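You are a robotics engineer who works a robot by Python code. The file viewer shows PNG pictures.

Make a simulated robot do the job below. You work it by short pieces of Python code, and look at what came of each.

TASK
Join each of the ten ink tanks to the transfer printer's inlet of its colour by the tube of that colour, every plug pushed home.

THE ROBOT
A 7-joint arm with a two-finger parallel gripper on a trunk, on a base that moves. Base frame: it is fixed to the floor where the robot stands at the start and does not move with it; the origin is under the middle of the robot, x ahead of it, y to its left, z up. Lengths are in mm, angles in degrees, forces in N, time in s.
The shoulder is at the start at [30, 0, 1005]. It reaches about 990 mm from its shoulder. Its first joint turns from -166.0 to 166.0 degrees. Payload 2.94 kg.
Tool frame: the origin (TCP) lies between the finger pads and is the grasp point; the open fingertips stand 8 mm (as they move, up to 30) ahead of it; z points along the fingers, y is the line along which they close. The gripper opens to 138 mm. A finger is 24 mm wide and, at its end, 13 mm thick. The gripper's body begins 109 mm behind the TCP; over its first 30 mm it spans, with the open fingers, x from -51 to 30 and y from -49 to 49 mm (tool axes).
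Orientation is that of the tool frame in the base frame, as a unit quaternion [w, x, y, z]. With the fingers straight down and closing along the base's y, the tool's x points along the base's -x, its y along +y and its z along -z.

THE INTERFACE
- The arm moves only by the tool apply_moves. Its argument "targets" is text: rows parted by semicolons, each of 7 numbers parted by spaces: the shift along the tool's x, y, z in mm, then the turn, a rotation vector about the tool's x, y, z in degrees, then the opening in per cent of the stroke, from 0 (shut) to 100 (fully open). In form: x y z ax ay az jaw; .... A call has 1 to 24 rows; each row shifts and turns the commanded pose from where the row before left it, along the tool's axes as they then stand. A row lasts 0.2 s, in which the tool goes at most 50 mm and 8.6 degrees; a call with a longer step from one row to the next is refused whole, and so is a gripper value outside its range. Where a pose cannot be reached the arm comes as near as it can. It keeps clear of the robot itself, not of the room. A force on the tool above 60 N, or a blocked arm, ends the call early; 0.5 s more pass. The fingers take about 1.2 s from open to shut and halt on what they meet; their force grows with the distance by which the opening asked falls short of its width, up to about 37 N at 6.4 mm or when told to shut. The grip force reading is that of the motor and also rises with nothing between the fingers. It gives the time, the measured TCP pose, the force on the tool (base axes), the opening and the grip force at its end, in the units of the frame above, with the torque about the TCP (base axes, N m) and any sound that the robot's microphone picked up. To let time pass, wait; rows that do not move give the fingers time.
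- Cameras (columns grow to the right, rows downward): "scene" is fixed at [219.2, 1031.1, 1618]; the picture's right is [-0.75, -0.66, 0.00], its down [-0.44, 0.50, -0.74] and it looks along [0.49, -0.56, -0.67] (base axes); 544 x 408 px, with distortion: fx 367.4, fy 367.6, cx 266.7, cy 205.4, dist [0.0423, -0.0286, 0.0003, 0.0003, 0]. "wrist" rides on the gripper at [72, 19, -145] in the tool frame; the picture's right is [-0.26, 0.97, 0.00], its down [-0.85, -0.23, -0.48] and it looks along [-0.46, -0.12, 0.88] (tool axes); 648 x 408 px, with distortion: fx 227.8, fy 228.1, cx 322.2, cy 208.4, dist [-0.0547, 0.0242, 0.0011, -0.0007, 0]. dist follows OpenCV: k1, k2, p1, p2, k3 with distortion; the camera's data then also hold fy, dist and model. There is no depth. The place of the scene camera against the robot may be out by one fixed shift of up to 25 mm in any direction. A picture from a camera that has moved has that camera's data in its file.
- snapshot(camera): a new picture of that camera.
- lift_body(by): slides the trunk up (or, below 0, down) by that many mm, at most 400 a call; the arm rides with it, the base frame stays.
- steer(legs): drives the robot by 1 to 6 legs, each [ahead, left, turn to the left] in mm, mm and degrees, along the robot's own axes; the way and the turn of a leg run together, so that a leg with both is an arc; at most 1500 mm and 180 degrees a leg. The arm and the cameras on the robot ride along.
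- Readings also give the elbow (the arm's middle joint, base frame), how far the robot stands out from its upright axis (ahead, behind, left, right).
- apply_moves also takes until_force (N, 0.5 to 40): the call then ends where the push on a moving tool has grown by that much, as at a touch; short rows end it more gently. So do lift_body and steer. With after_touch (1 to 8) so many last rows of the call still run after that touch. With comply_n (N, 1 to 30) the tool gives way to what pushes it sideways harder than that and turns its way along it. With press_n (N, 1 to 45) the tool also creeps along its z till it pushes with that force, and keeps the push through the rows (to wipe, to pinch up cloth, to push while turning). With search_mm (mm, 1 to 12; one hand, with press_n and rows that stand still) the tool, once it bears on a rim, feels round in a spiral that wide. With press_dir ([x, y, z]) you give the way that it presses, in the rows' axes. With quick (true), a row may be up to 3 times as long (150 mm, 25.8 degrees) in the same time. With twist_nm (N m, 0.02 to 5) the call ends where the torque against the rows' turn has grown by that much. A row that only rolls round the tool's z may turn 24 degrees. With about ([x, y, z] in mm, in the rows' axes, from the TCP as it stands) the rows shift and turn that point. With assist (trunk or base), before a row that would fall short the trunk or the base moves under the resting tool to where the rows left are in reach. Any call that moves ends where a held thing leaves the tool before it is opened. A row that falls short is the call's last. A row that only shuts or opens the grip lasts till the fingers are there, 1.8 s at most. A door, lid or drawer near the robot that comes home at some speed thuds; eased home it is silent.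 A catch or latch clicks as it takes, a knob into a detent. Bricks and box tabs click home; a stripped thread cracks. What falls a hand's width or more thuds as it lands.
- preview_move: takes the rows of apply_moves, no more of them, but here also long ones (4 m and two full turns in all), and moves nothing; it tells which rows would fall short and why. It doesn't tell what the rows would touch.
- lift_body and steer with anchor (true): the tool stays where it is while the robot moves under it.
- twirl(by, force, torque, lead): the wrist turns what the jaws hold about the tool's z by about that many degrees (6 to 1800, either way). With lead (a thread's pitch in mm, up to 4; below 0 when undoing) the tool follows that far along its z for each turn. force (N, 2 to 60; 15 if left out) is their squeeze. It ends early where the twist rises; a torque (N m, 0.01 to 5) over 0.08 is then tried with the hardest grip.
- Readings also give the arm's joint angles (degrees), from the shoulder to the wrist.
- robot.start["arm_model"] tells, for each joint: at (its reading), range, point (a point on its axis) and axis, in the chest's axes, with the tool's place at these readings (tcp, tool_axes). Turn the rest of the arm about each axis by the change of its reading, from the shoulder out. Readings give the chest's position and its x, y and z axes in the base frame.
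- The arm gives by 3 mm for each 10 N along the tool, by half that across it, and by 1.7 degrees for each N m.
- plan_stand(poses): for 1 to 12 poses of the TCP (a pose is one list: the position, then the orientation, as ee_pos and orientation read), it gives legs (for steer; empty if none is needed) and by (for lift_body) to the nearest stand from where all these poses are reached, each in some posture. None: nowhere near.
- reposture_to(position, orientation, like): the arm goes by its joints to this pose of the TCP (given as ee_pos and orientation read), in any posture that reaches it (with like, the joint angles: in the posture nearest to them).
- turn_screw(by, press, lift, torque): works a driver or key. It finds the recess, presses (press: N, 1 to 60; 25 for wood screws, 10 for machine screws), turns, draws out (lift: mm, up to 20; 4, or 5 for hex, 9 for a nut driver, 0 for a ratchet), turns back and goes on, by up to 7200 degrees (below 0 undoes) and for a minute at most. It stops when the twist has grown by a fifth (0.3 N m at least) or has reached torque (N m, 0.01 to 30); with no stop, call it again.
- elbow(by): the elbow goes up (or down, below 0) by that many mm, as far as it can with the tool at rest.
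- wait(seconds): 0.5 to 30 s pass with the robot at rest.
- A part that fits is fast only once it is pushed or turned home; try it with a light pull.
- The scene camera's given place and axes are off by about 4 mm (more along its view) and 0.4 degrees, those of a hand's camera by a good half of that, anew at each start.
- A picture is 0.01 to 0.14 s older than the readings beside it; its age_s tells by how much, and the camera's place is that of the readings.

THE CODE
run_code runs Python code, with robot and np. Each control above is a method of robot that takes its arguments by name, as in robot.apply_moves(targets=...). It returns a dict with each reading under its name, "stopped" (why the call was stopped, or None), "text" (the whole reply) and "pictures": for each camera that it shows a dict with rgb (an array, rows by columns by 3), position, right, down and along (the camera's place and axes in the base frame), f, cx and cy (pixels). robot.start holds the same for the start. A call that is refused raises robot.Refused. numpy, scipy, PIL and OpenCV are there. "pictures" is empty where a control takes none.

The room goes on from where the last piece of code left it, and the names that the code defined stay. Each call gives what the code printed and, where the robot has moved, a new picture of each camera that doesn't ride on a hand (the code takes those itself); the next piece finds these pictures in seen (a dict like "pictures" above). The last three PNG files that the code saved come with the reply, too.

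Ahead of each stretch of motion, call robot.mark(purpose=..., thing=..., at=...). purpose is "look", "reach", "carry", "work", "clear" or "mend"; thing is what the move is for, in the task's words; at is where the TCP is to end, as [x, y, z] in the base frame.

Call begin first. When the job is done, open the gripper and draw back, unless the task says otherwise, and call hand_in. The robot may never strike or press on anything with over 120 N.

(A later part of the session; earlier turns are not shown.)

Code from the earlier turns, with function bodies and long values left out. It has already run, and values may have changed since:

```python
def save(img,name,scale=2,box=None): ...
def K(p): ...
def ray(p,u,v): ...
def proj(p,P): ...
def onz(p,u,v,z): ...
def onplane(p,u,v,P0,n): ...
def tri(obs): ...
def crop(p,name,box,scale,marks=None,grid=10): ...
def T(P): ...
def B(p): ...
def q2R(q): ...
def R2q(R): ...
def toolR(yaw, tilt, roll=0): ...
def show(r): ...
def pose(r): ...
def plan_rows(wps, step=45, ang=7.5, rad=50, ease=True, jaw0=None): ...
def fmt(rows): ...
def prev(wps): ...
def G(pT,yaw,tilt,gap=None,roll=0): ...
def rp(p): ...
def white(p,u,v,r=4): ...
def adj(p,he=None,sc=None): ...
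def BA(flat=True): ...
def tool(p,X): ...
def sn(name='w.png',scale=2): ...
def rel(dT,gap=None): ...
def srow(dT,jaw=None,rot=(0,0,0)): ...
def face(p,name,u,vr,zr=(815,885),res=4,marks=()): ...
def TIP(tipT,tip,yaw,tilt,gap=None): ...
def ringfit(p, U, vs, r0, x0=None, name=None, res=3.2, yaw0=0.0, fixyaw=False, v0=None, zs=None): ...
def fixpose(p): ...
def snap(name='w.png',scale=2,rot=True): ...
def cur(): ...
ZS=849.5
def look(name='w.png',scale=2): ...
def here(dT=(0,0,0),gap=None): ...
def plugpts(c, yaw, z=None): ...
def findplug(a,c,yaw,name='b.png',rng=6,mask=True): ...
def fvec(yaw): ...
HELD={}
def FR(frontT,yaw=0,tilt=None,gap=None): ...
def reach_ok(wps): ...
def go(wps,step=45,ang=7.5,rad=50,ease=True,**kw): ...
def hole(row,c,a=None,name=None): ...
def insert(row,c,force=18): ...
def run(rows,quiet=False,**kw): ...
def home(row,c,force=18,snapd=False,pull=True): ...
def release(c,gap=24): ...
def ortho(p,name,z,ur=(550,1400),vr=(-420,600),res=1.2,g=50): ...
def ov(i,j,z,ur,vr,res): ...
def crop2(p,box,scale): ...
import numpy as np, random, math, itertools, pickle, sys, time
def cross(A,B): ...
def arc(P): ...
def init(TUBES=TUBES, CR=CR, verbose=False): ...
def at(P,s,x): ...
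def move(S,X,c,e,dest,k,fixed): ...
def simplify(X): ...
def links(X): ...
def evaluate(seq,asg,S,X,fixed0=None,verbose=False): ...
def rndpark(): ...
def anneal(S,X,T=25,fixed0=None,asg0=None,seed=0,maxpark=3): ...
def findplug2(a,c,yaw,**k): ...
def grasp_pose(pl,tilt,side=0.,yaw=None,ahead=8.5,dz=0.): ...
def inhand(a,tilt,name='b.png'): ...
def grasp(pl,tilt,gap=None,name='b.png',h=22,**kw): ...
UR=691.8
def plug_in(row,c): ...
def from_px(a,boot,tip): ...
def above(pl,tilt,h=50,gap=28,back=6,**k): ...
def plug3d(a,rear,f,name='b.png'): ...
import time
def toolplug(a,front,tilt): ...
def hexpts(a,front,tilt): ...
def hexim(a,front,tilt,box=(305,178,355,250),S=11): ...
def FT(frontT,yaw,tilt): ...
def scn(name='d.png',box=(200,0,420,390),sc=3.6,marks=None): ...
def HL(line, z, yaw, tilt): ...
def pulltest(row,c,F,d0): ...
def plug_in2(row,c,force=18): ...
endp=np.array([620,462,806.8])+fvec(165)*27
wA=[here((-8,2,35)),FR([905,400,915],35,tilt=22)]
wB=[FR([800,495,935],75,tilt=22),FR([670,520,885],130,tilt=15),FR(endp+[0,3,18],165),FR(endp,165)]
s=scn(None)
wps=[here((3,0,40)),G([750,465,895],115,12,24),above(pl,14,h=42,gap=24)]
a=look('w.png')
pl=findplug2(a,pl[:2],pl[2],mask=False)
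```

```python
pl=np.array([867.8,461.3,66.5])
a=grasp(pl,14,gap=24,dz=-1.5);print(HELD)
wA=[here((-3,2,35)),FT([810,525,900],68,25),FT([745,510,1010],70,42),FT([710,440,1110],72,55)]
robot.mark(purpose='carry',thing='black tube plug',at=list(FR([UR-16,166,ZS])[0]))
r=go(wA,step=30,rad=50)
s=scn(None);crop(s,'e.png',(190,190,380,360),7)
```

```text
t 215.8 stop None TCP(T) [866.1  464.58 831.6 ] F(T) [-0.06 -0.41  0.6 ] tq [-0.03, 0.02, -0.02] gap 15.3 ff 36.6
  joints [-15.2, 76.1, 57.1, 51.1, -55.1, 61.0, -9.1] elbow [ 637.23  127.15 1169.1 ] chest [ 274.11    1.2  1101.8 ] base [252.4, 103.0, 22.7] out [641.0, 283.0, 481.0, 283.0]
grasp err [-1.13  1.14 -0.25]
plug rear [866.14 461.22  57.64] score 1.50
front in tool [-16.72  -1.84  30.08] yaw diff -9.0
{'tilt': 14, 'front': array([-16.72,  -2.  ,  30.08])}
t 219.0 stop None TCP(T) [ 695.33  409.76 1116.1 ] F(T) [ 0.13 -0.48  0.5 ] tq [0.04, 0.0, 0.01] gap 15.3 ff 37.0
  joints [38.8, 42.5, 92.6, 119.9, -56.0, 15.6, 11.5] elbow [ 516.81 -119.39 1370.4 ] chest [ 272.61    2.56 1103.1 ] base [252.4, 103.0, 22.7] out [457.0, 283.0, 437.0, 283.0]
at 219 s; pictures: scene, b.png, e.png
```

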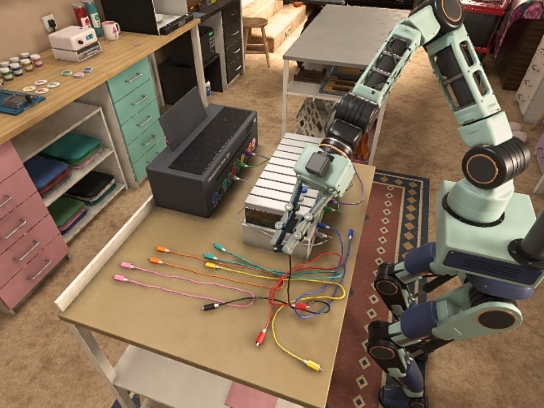

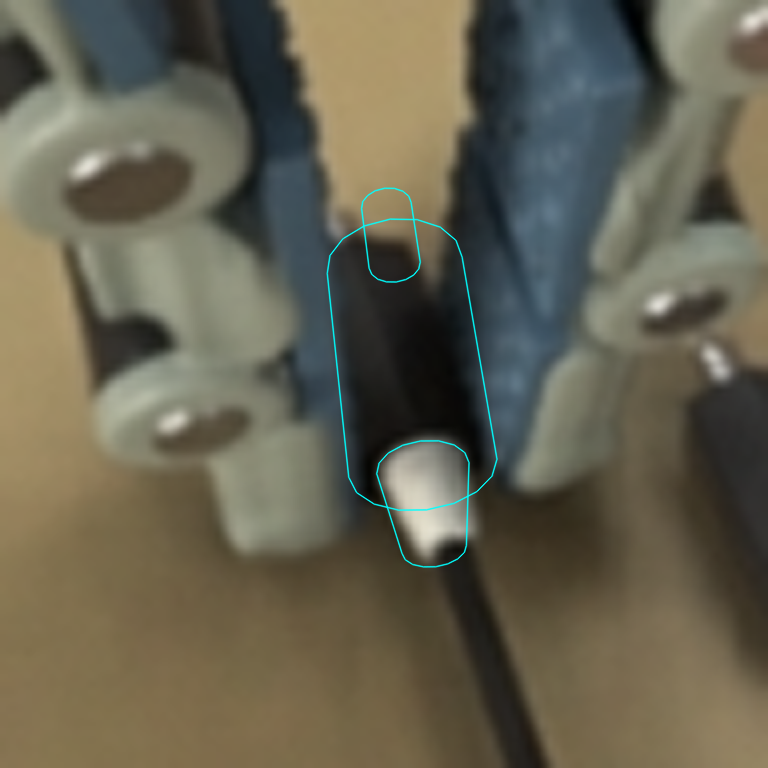

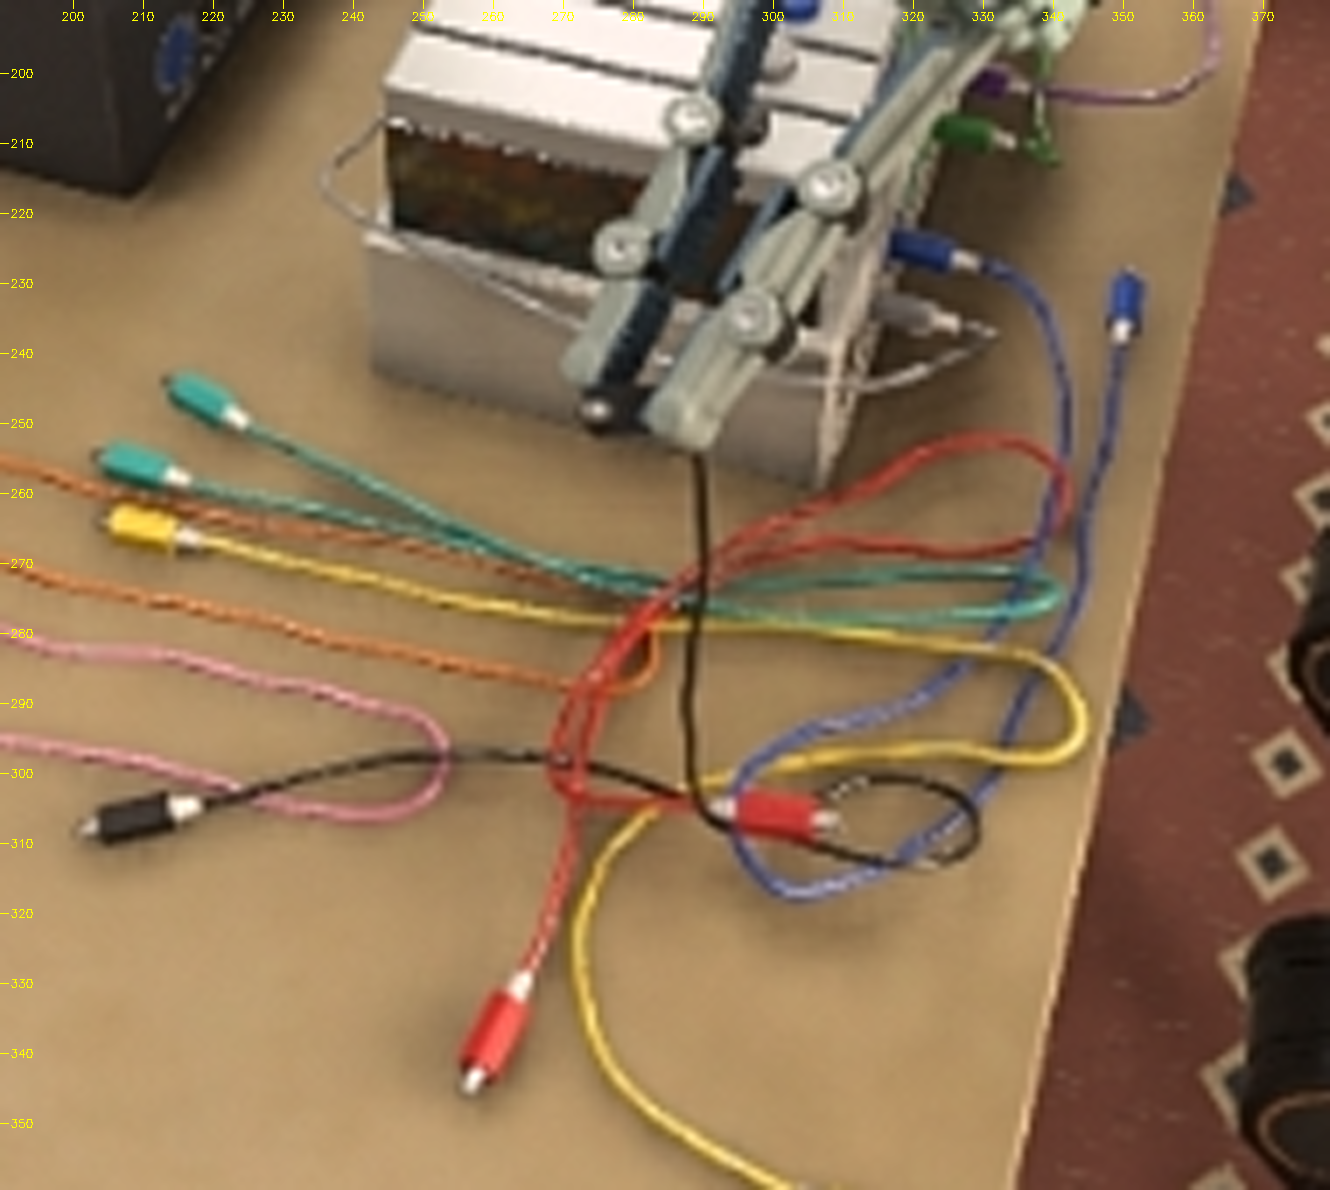

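```python
crop(s,'e.png',(255,270,345,330),16)
a=look('w.png')
P,R=cur();print(T(P+R@HELD['front']))
for z in (810,840,870): print(z,T(onz(s,289,304,z)),T(onz(s,300,306,z)),T(onz(s,270,300,z)))
```

```text
[ 709.41  441.57 1111.94]
810 [699.37 354.68 810.  ] [671.54 351.2  810.  ] [748.64 359.19 810.  ]
840 [694.8  373.99 840.  ] [668.   370.64 840.  ] [742.24 378.33 840.  ]
870 [690.23 393.3  870.  ] [664.46 390.08 870.  ] [735.84 397.47 870.  ]
at 219 s; pictures: e.png, w.png
```

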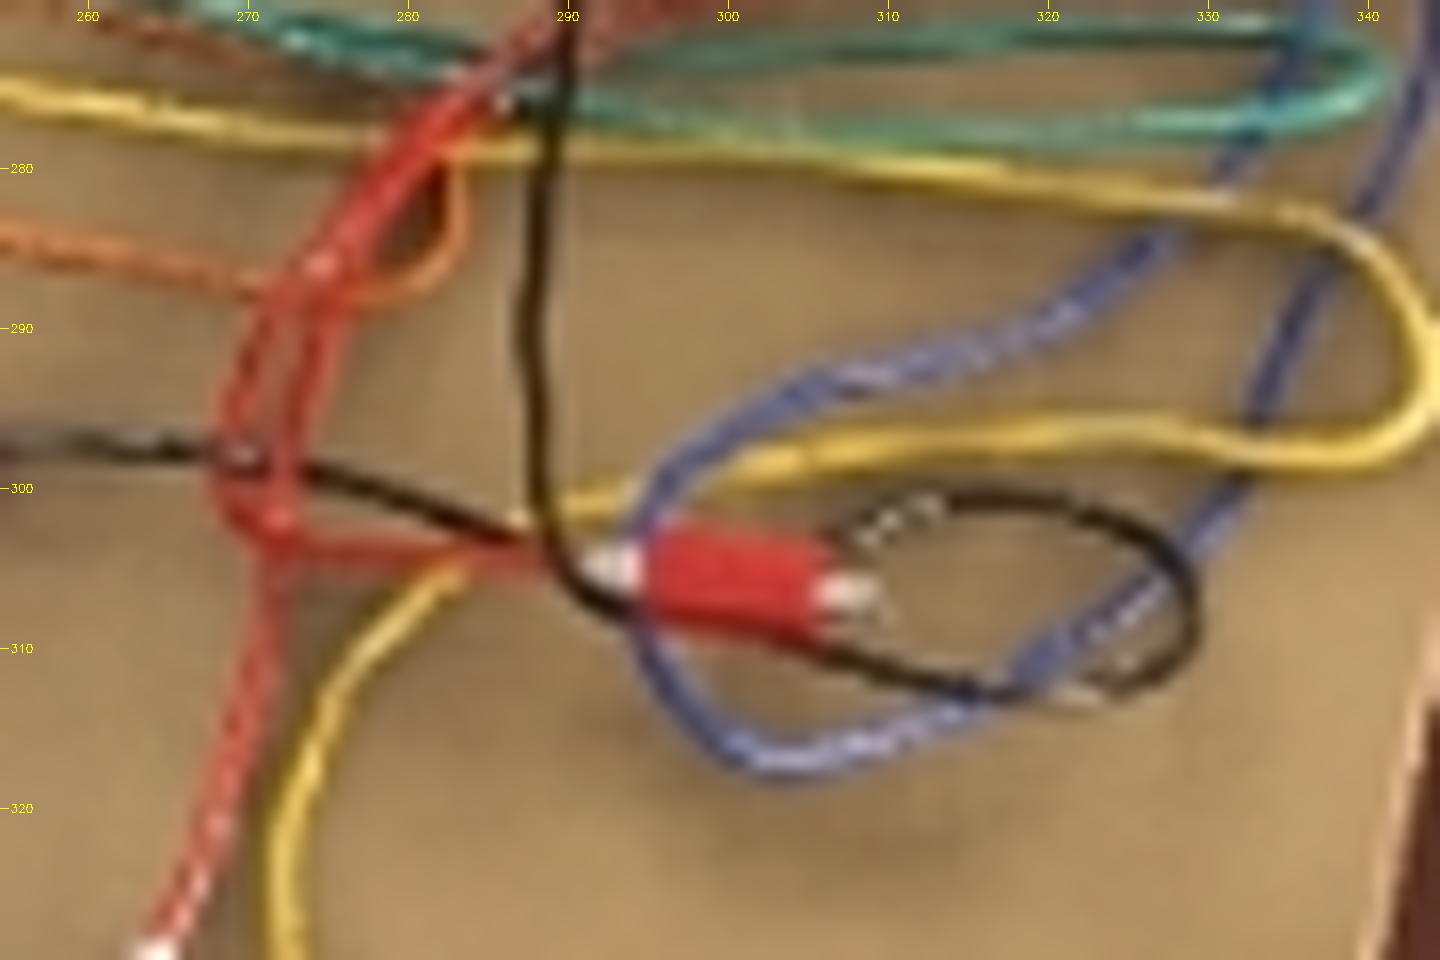

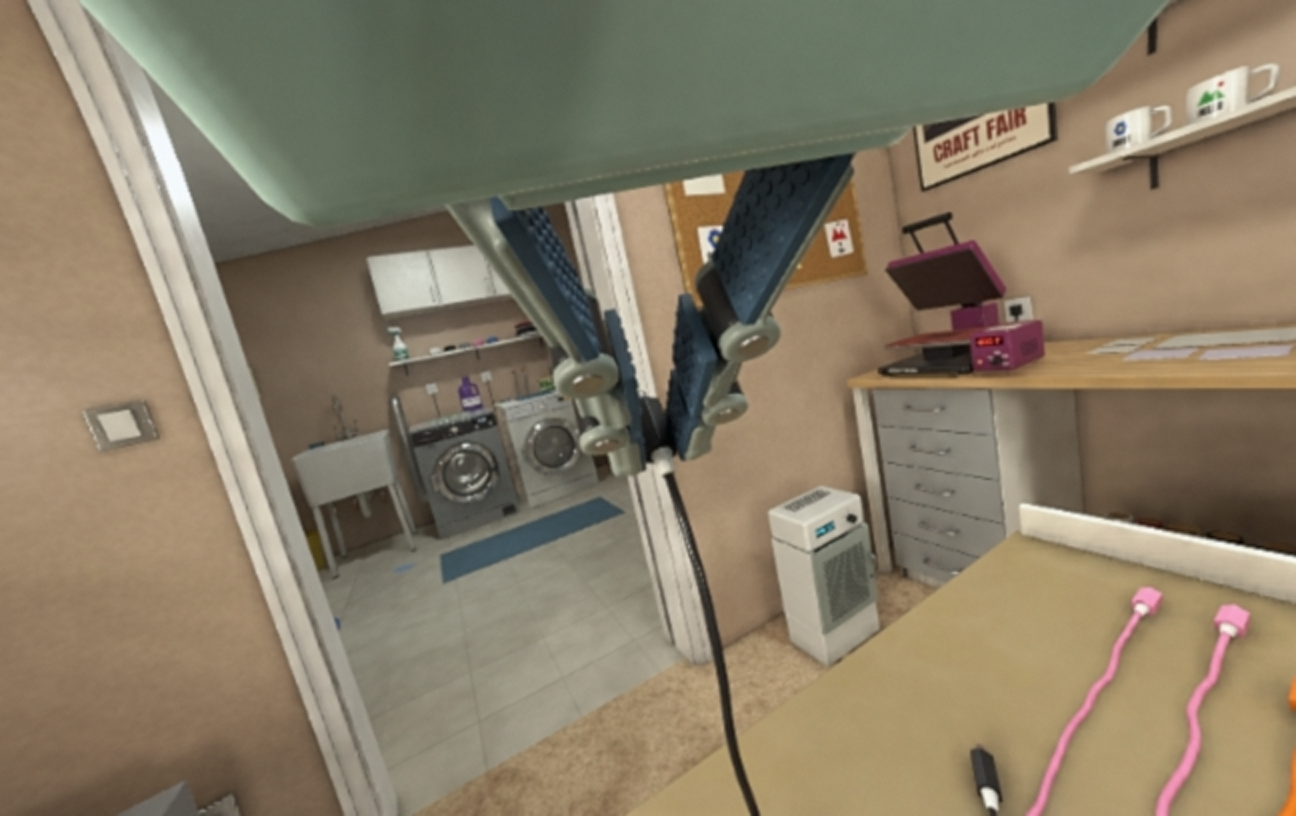

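```python
wA=[FT([745,455,1200],72,62),FT([750,440,1310],70,68)]
r=go(wA,step=24,rad=50)
s=scn(None);crop(s,'e.png',(190,190,380,360),7)
```

```text
t 221.5 stop None TCP(T) [ 737.05  406.5  1302.8 ] F(T) [-0.06  0.13 -0.7 ] tq [0.03, 0.0, 0.0] gap 15.3 ff 36.9
  joints [42.4, 50.3, 110.9, 104.2, -50.8, 28.2, 4.8] elbow [ 523.39 -155.16 1344.1 ] chest [ 272.65    2.66 1103.5 ] base [252.4, 103.0, 22.7] out [497.0, 283.0, 435.0, 283.0]
at 222 s; pictures: scene, e.png
```

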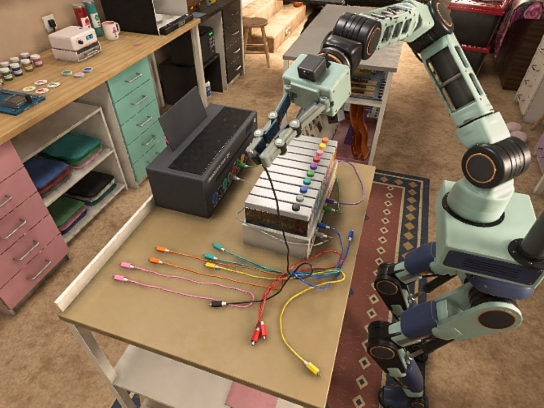

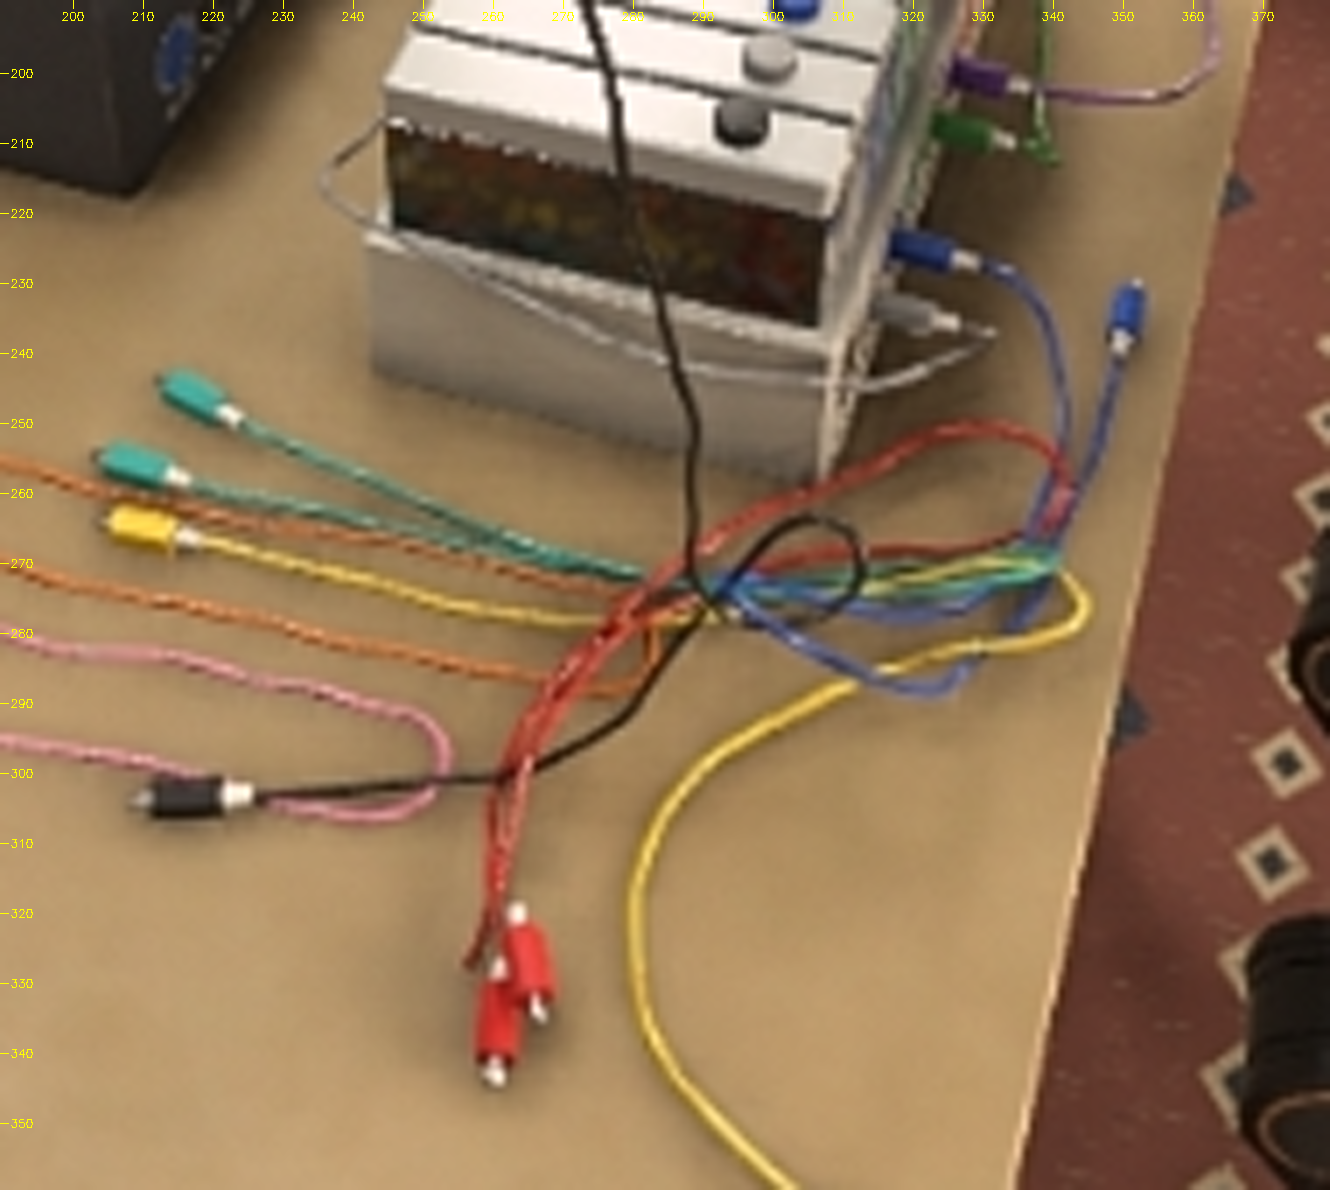

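```python
time.sleep(1)
s=scn(None);crop(s,'e.png',(245,250,355,350),13)
```

```text
at 222 s; pictures: e.png
```

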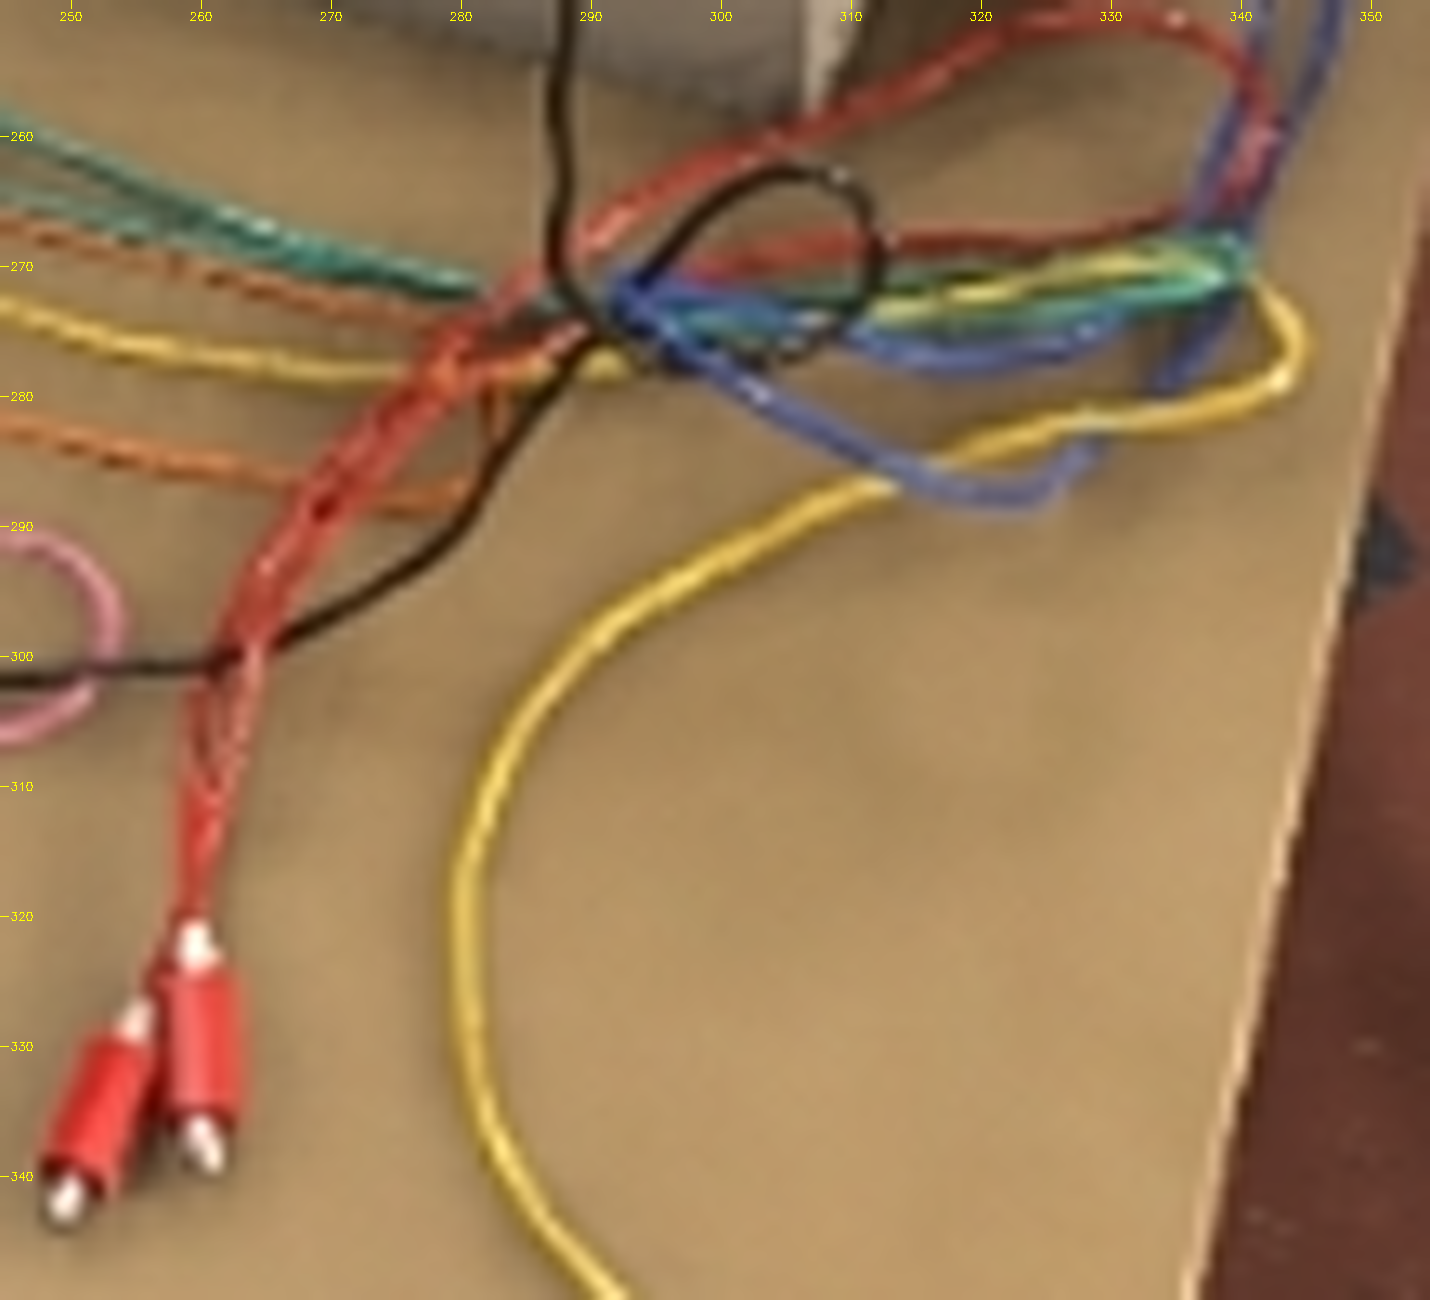

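```python
wA=[FT([715,410,1470],68,78)]
r=go(wA,step=22,rad=50)
time.sleep(.7)
s=scn(None);crop(s,'e.png',(190,170,380,360),7)
```

```text
t 224.4 stop None TCP(T) [ 702.18  381.87 1460.6 ] F(T) [-0.41  0.06 -0.4 ] tq [0.02, 0.0, 0.01] gap 15.3 ff 37.2
  joints [48.6, 46.1, 126.2, 95.4, -46.7, 33.3, 8.2] elbow [ 487.92 -161.   1365.8 ] chest [ 272.65    2.66 1103.2 ] base [252.4, 103.0, 22.7] out [463.0, 283.0, 411.0, 283.0]
at 225 s; pictures: scene, e.png
```

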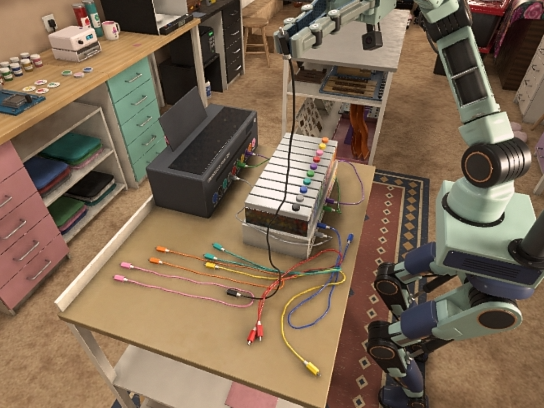

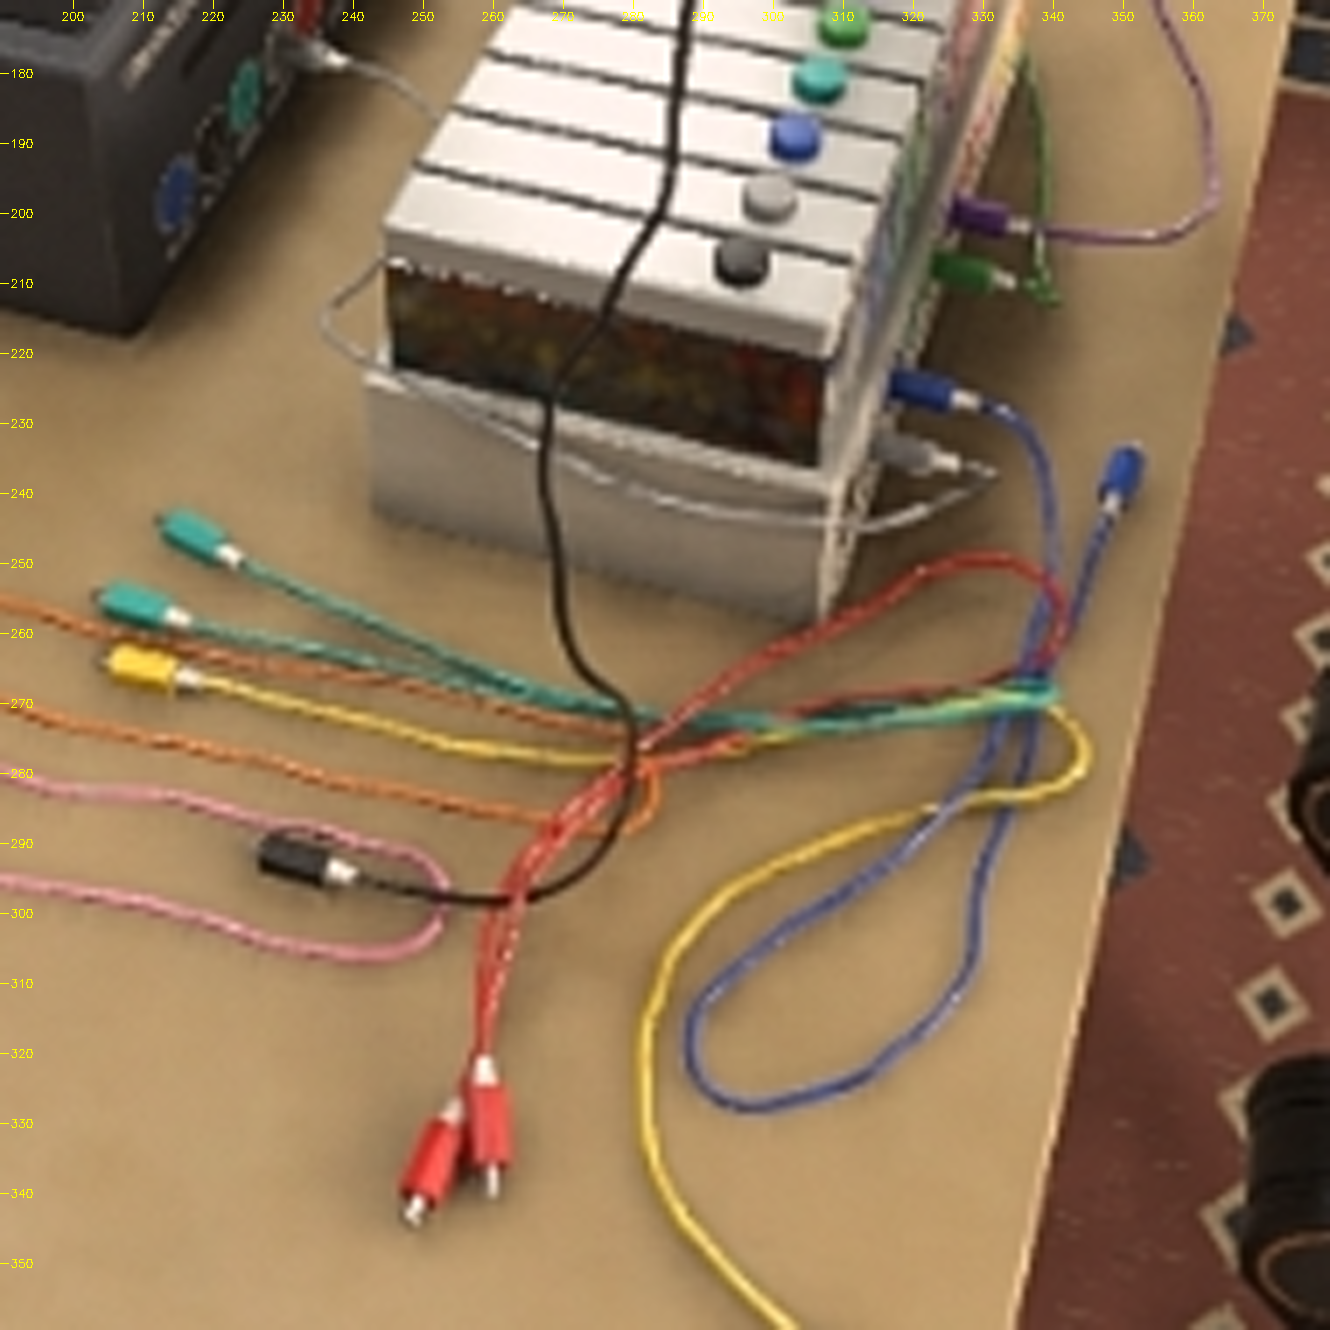

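```python
wA=[FT([745,400,1560],70,88),FT([745,385,1650],72,100)]
r=go(wA,step=20,rad=50)
time.sleep(1)
s=scn(None);crop(s,'e.png',(190,170,380,360),7)
```

```text
t 227.6 stop None TCP(T) [ 734.07  361.22 1630.1 ] F(T) [-0.04 -0.09 -0.4 ] tq [0.03, -0.02, -0.03] gap 15.3 ff 36.9
  joints [35.6, 50.9, 129.0, 76.2, -46.9, 28.6, -3.0] elbow [ 534.42 -127.05 1343.7 ] chest [ 272.74    2.62 1102.8 ] base [252.4, 103.0, 22.7] out [493.0, 283.0, 388.0, 283.0]
at 229 s; pictures: scene, e.png
```

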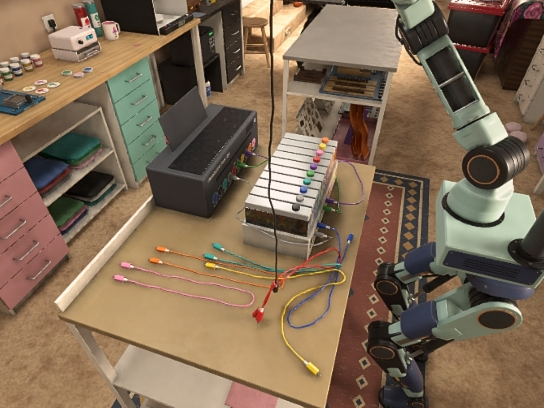

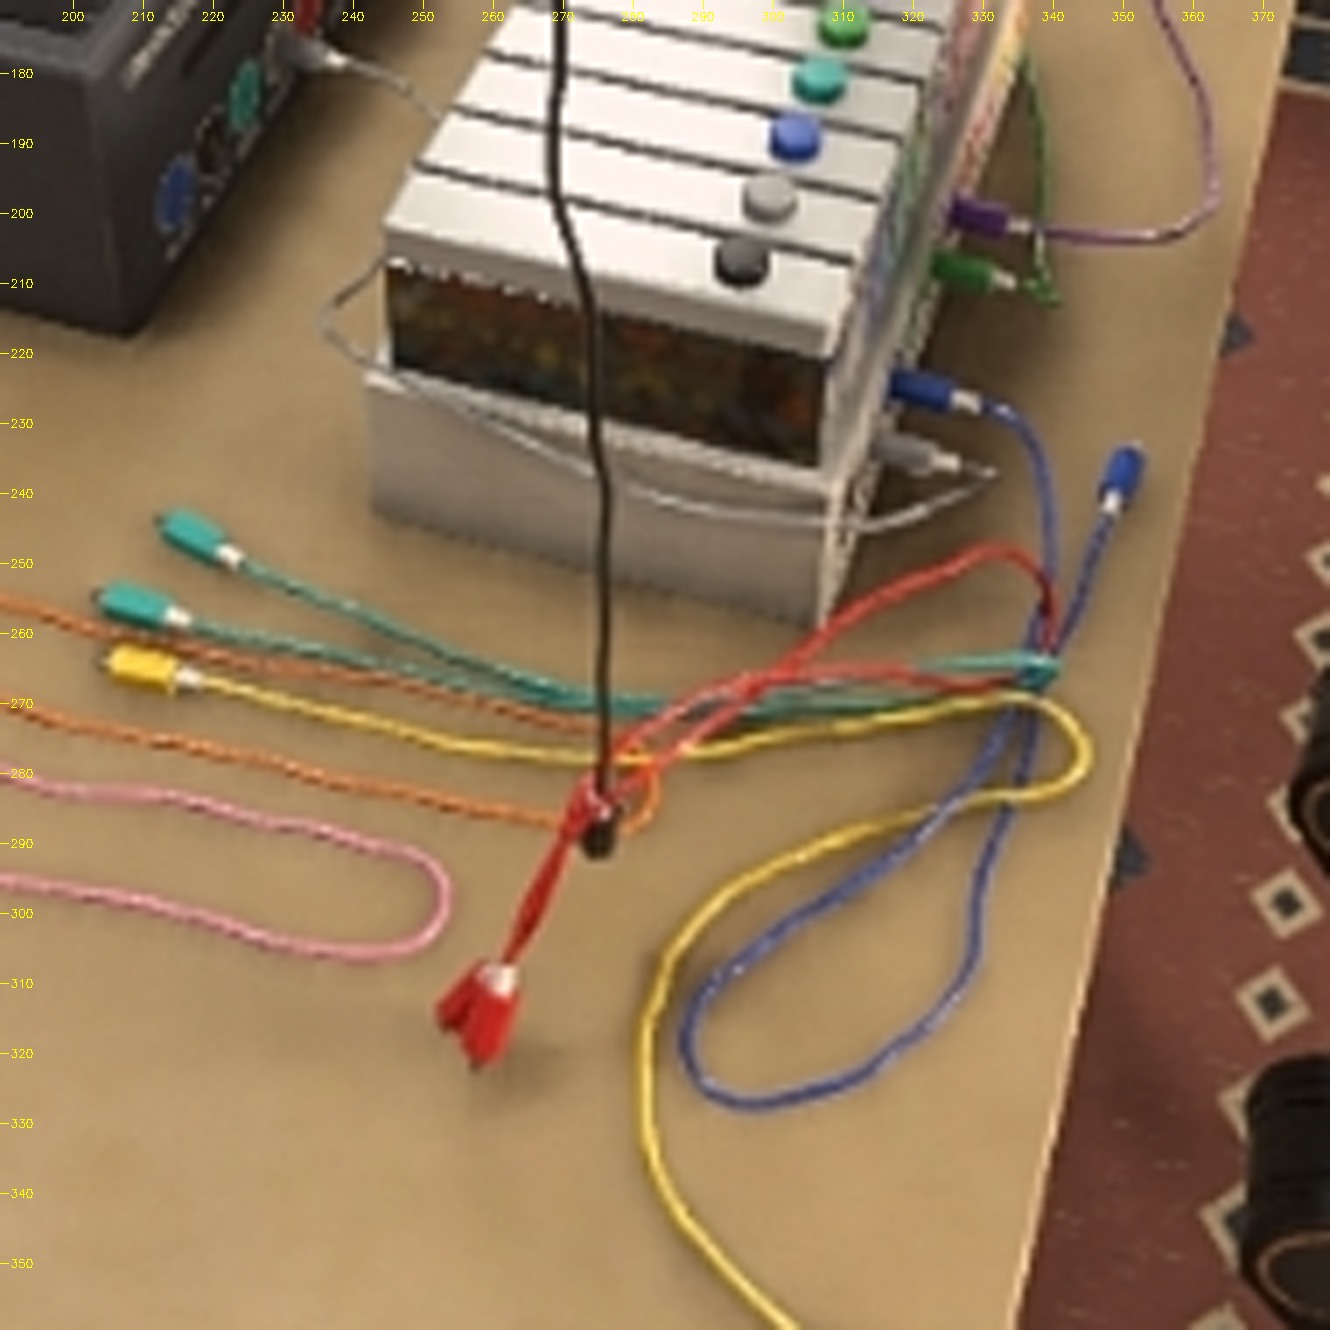

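```python
wA=[FT([735,470,1715],74,112)]
r=go(wA,step=30,rad=50)
time.sleep(1.5)
s=scn(None);crop(s,'e.png',(190,170,380,360),7)
```

```text
t 230.0 stop None TCP(T) [ 724.14  449.57 1685.7 ] F(T) [ 0.06 -0.13  0.1 ] tq [-0.03, 0.01, 0.0] gap 15.3 ff 36.8
  joints [17.9, 46.5, 118.3, 66.1, -48.5, 14.8, -3.4] elbow [ 551.53  -43.58 1363.2 ] chest [ 272.65    2.66 1102.8 ] base [252.4, 103.0, 22.7] out [484.0, 283.0, 478.0, 283.0]
at 232 s; pictures: scene, e.png
```

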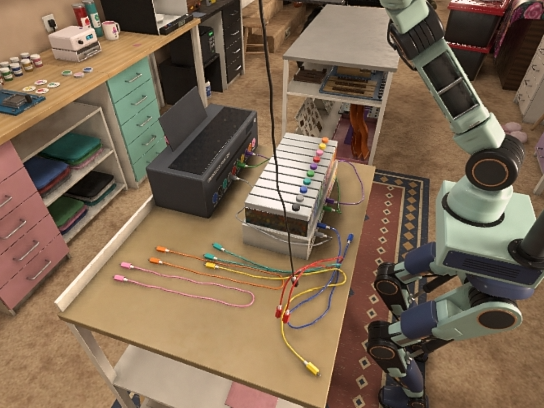

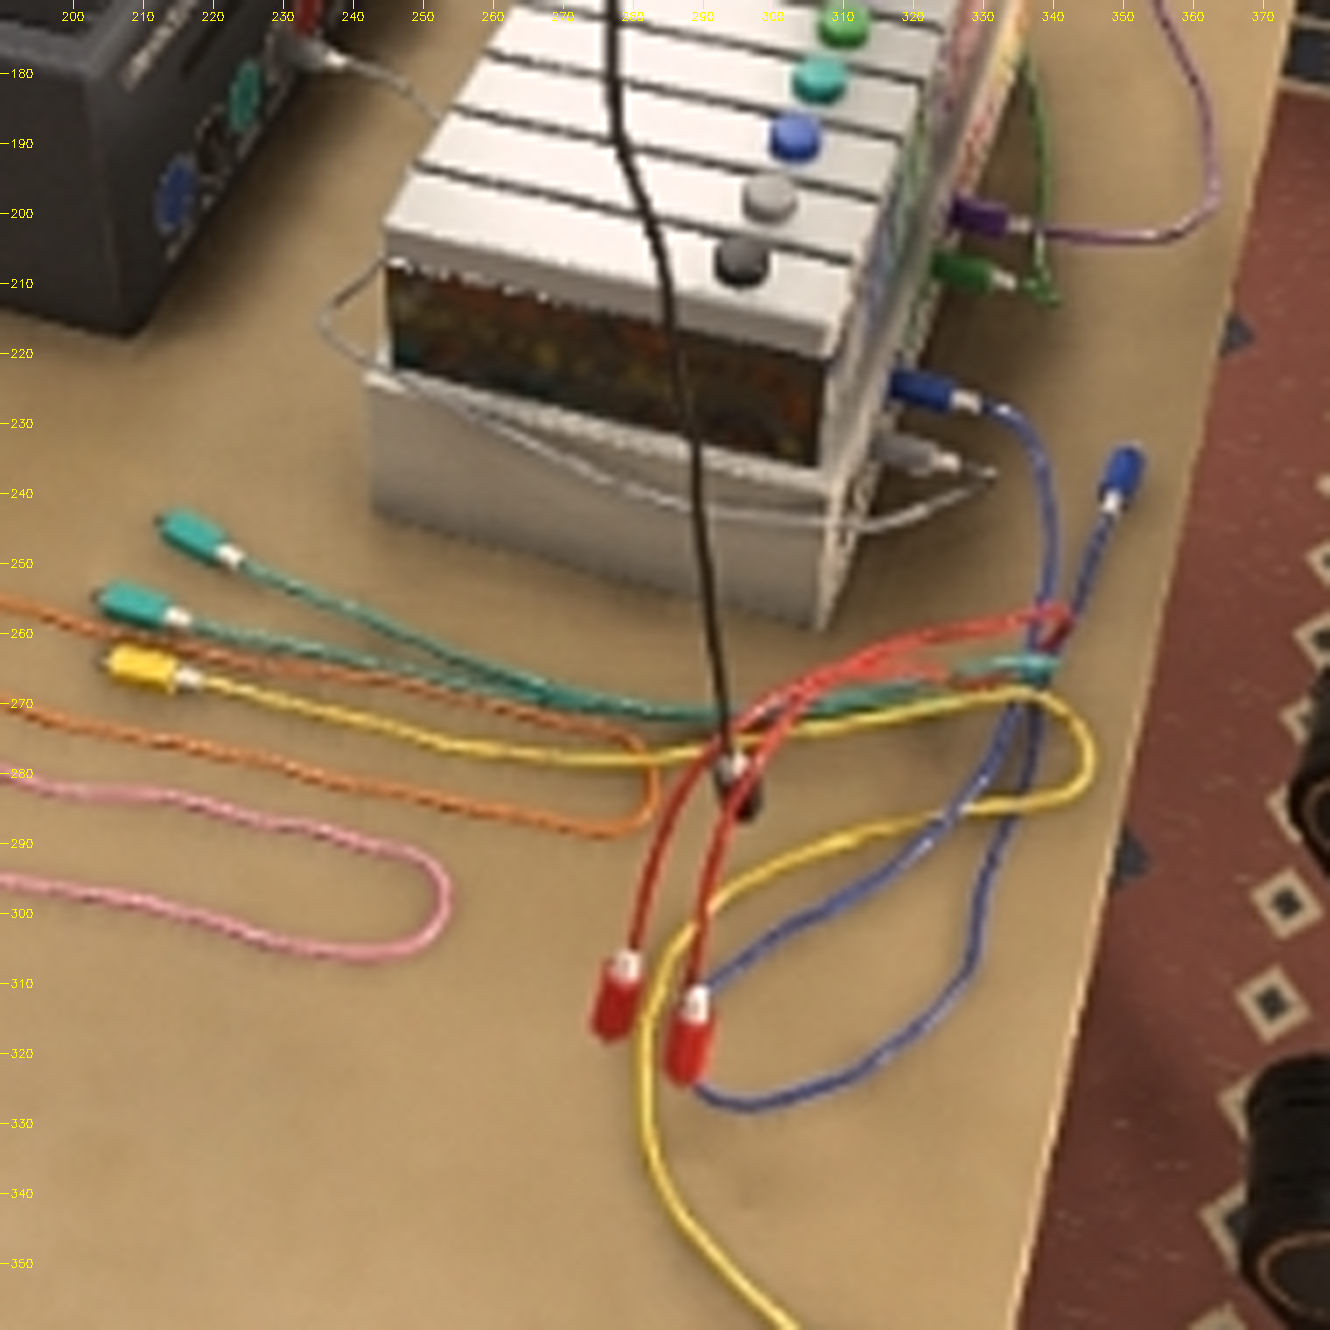

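```python
robot.mark(purpose='work',thing='black tube, shaken free of the red one',at=list(cur()[0]+B([90,0,0])))
rows=[srow([x,0,z]) for x,z in ((45,0),(55,0),(0,-25),(-70,-25),(0,25),(60,25),(0,0))]
r=run(rows,quick=True)
time.sleep(2)
s=scn(None);crop(s,'e.png',(190,170,380,360),7)
```

```text
t 234.8 stop None TCP(T) [ 814.66  448.05 1686.4 ] F(T) [ 0.15  0.37 -1.2 ] tq [-0.06, -0.05, 0.02] gap 15.3 ff 36.9
  joints [0.8, 55.1, 124.5, 43.0, -49.3, 29.6, -25.9] elbow [ 586.07   30.69 1326.8 ] chest [ 272.22    1.32 1103.1 ] base [252.3, 103.0, 22.7] out [575.0, 283.0, 475.0, 283.0]
at 237 s; pictures: scene, e.png
```

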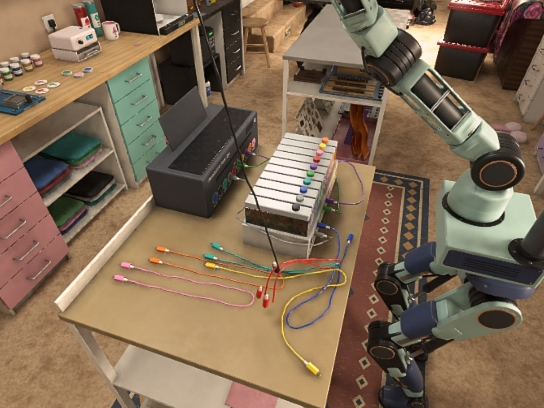

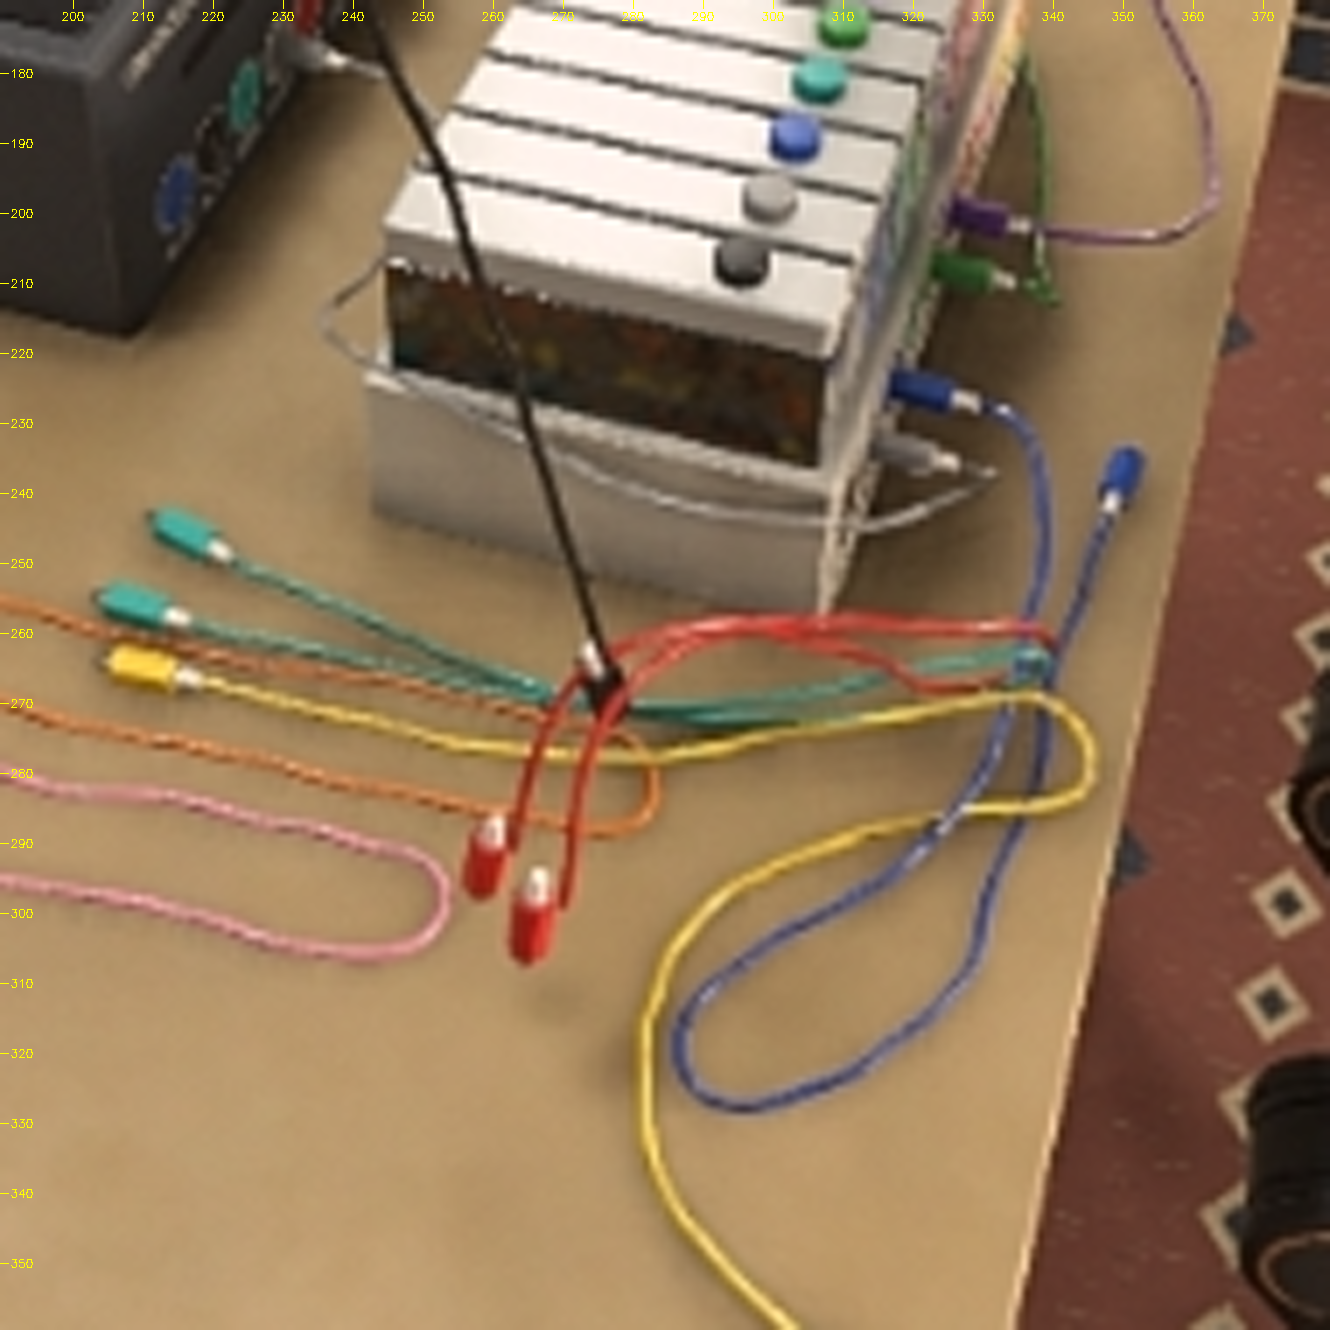

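```python
s=scn(None);P,R=cur();Fh=T(P+R@HELD['front']);px=white(s,275,263,3)
for z in (940,960,980,1000): X=T(onz(s,*px,z));print(X,np.linalg.norm(X-Fh))
wA=[FT([800,450,1640],74,102),FT([790,420,1565],74,92)]
robot.mark(purpose='work',thing='black tube, freed of the red one',at=list(wA[-1][0]))
r=go(wA,step=18,rad=50)
time.sleep(1.)
s=scn(None);crop(s,'e.png',(190,170,380,360),7)
```

```text
[735.24 326.61 940.  ] 791.599824735061
[730.55 342.79 960.  ] 769.7913975469654
[725.86 358.96 980.  ] 748.2608818982546
[ 721.17  375.13 1000.  ] 727.0329686101657
t 241.9 stop None TCP(T) [ 777.96  391.91 1547.  ] F(T) [-0.09  0.04 -0.6 ] tq [0.03, -0.02, 0.0] gap 15.3 ff 37.6
  joints [28.8, 57.2, 124.3, 75.5, -49.0, 34.8, -8.3] elbow [ 574.25 -112.83 1316.  ] chest [ 272.33    1.6  1102.8 ] base [252.4, 103.0, 22.7] out [536.0, 283.0, 416.0, 283.0]
at 243 s; pictures: scene, e.png
```

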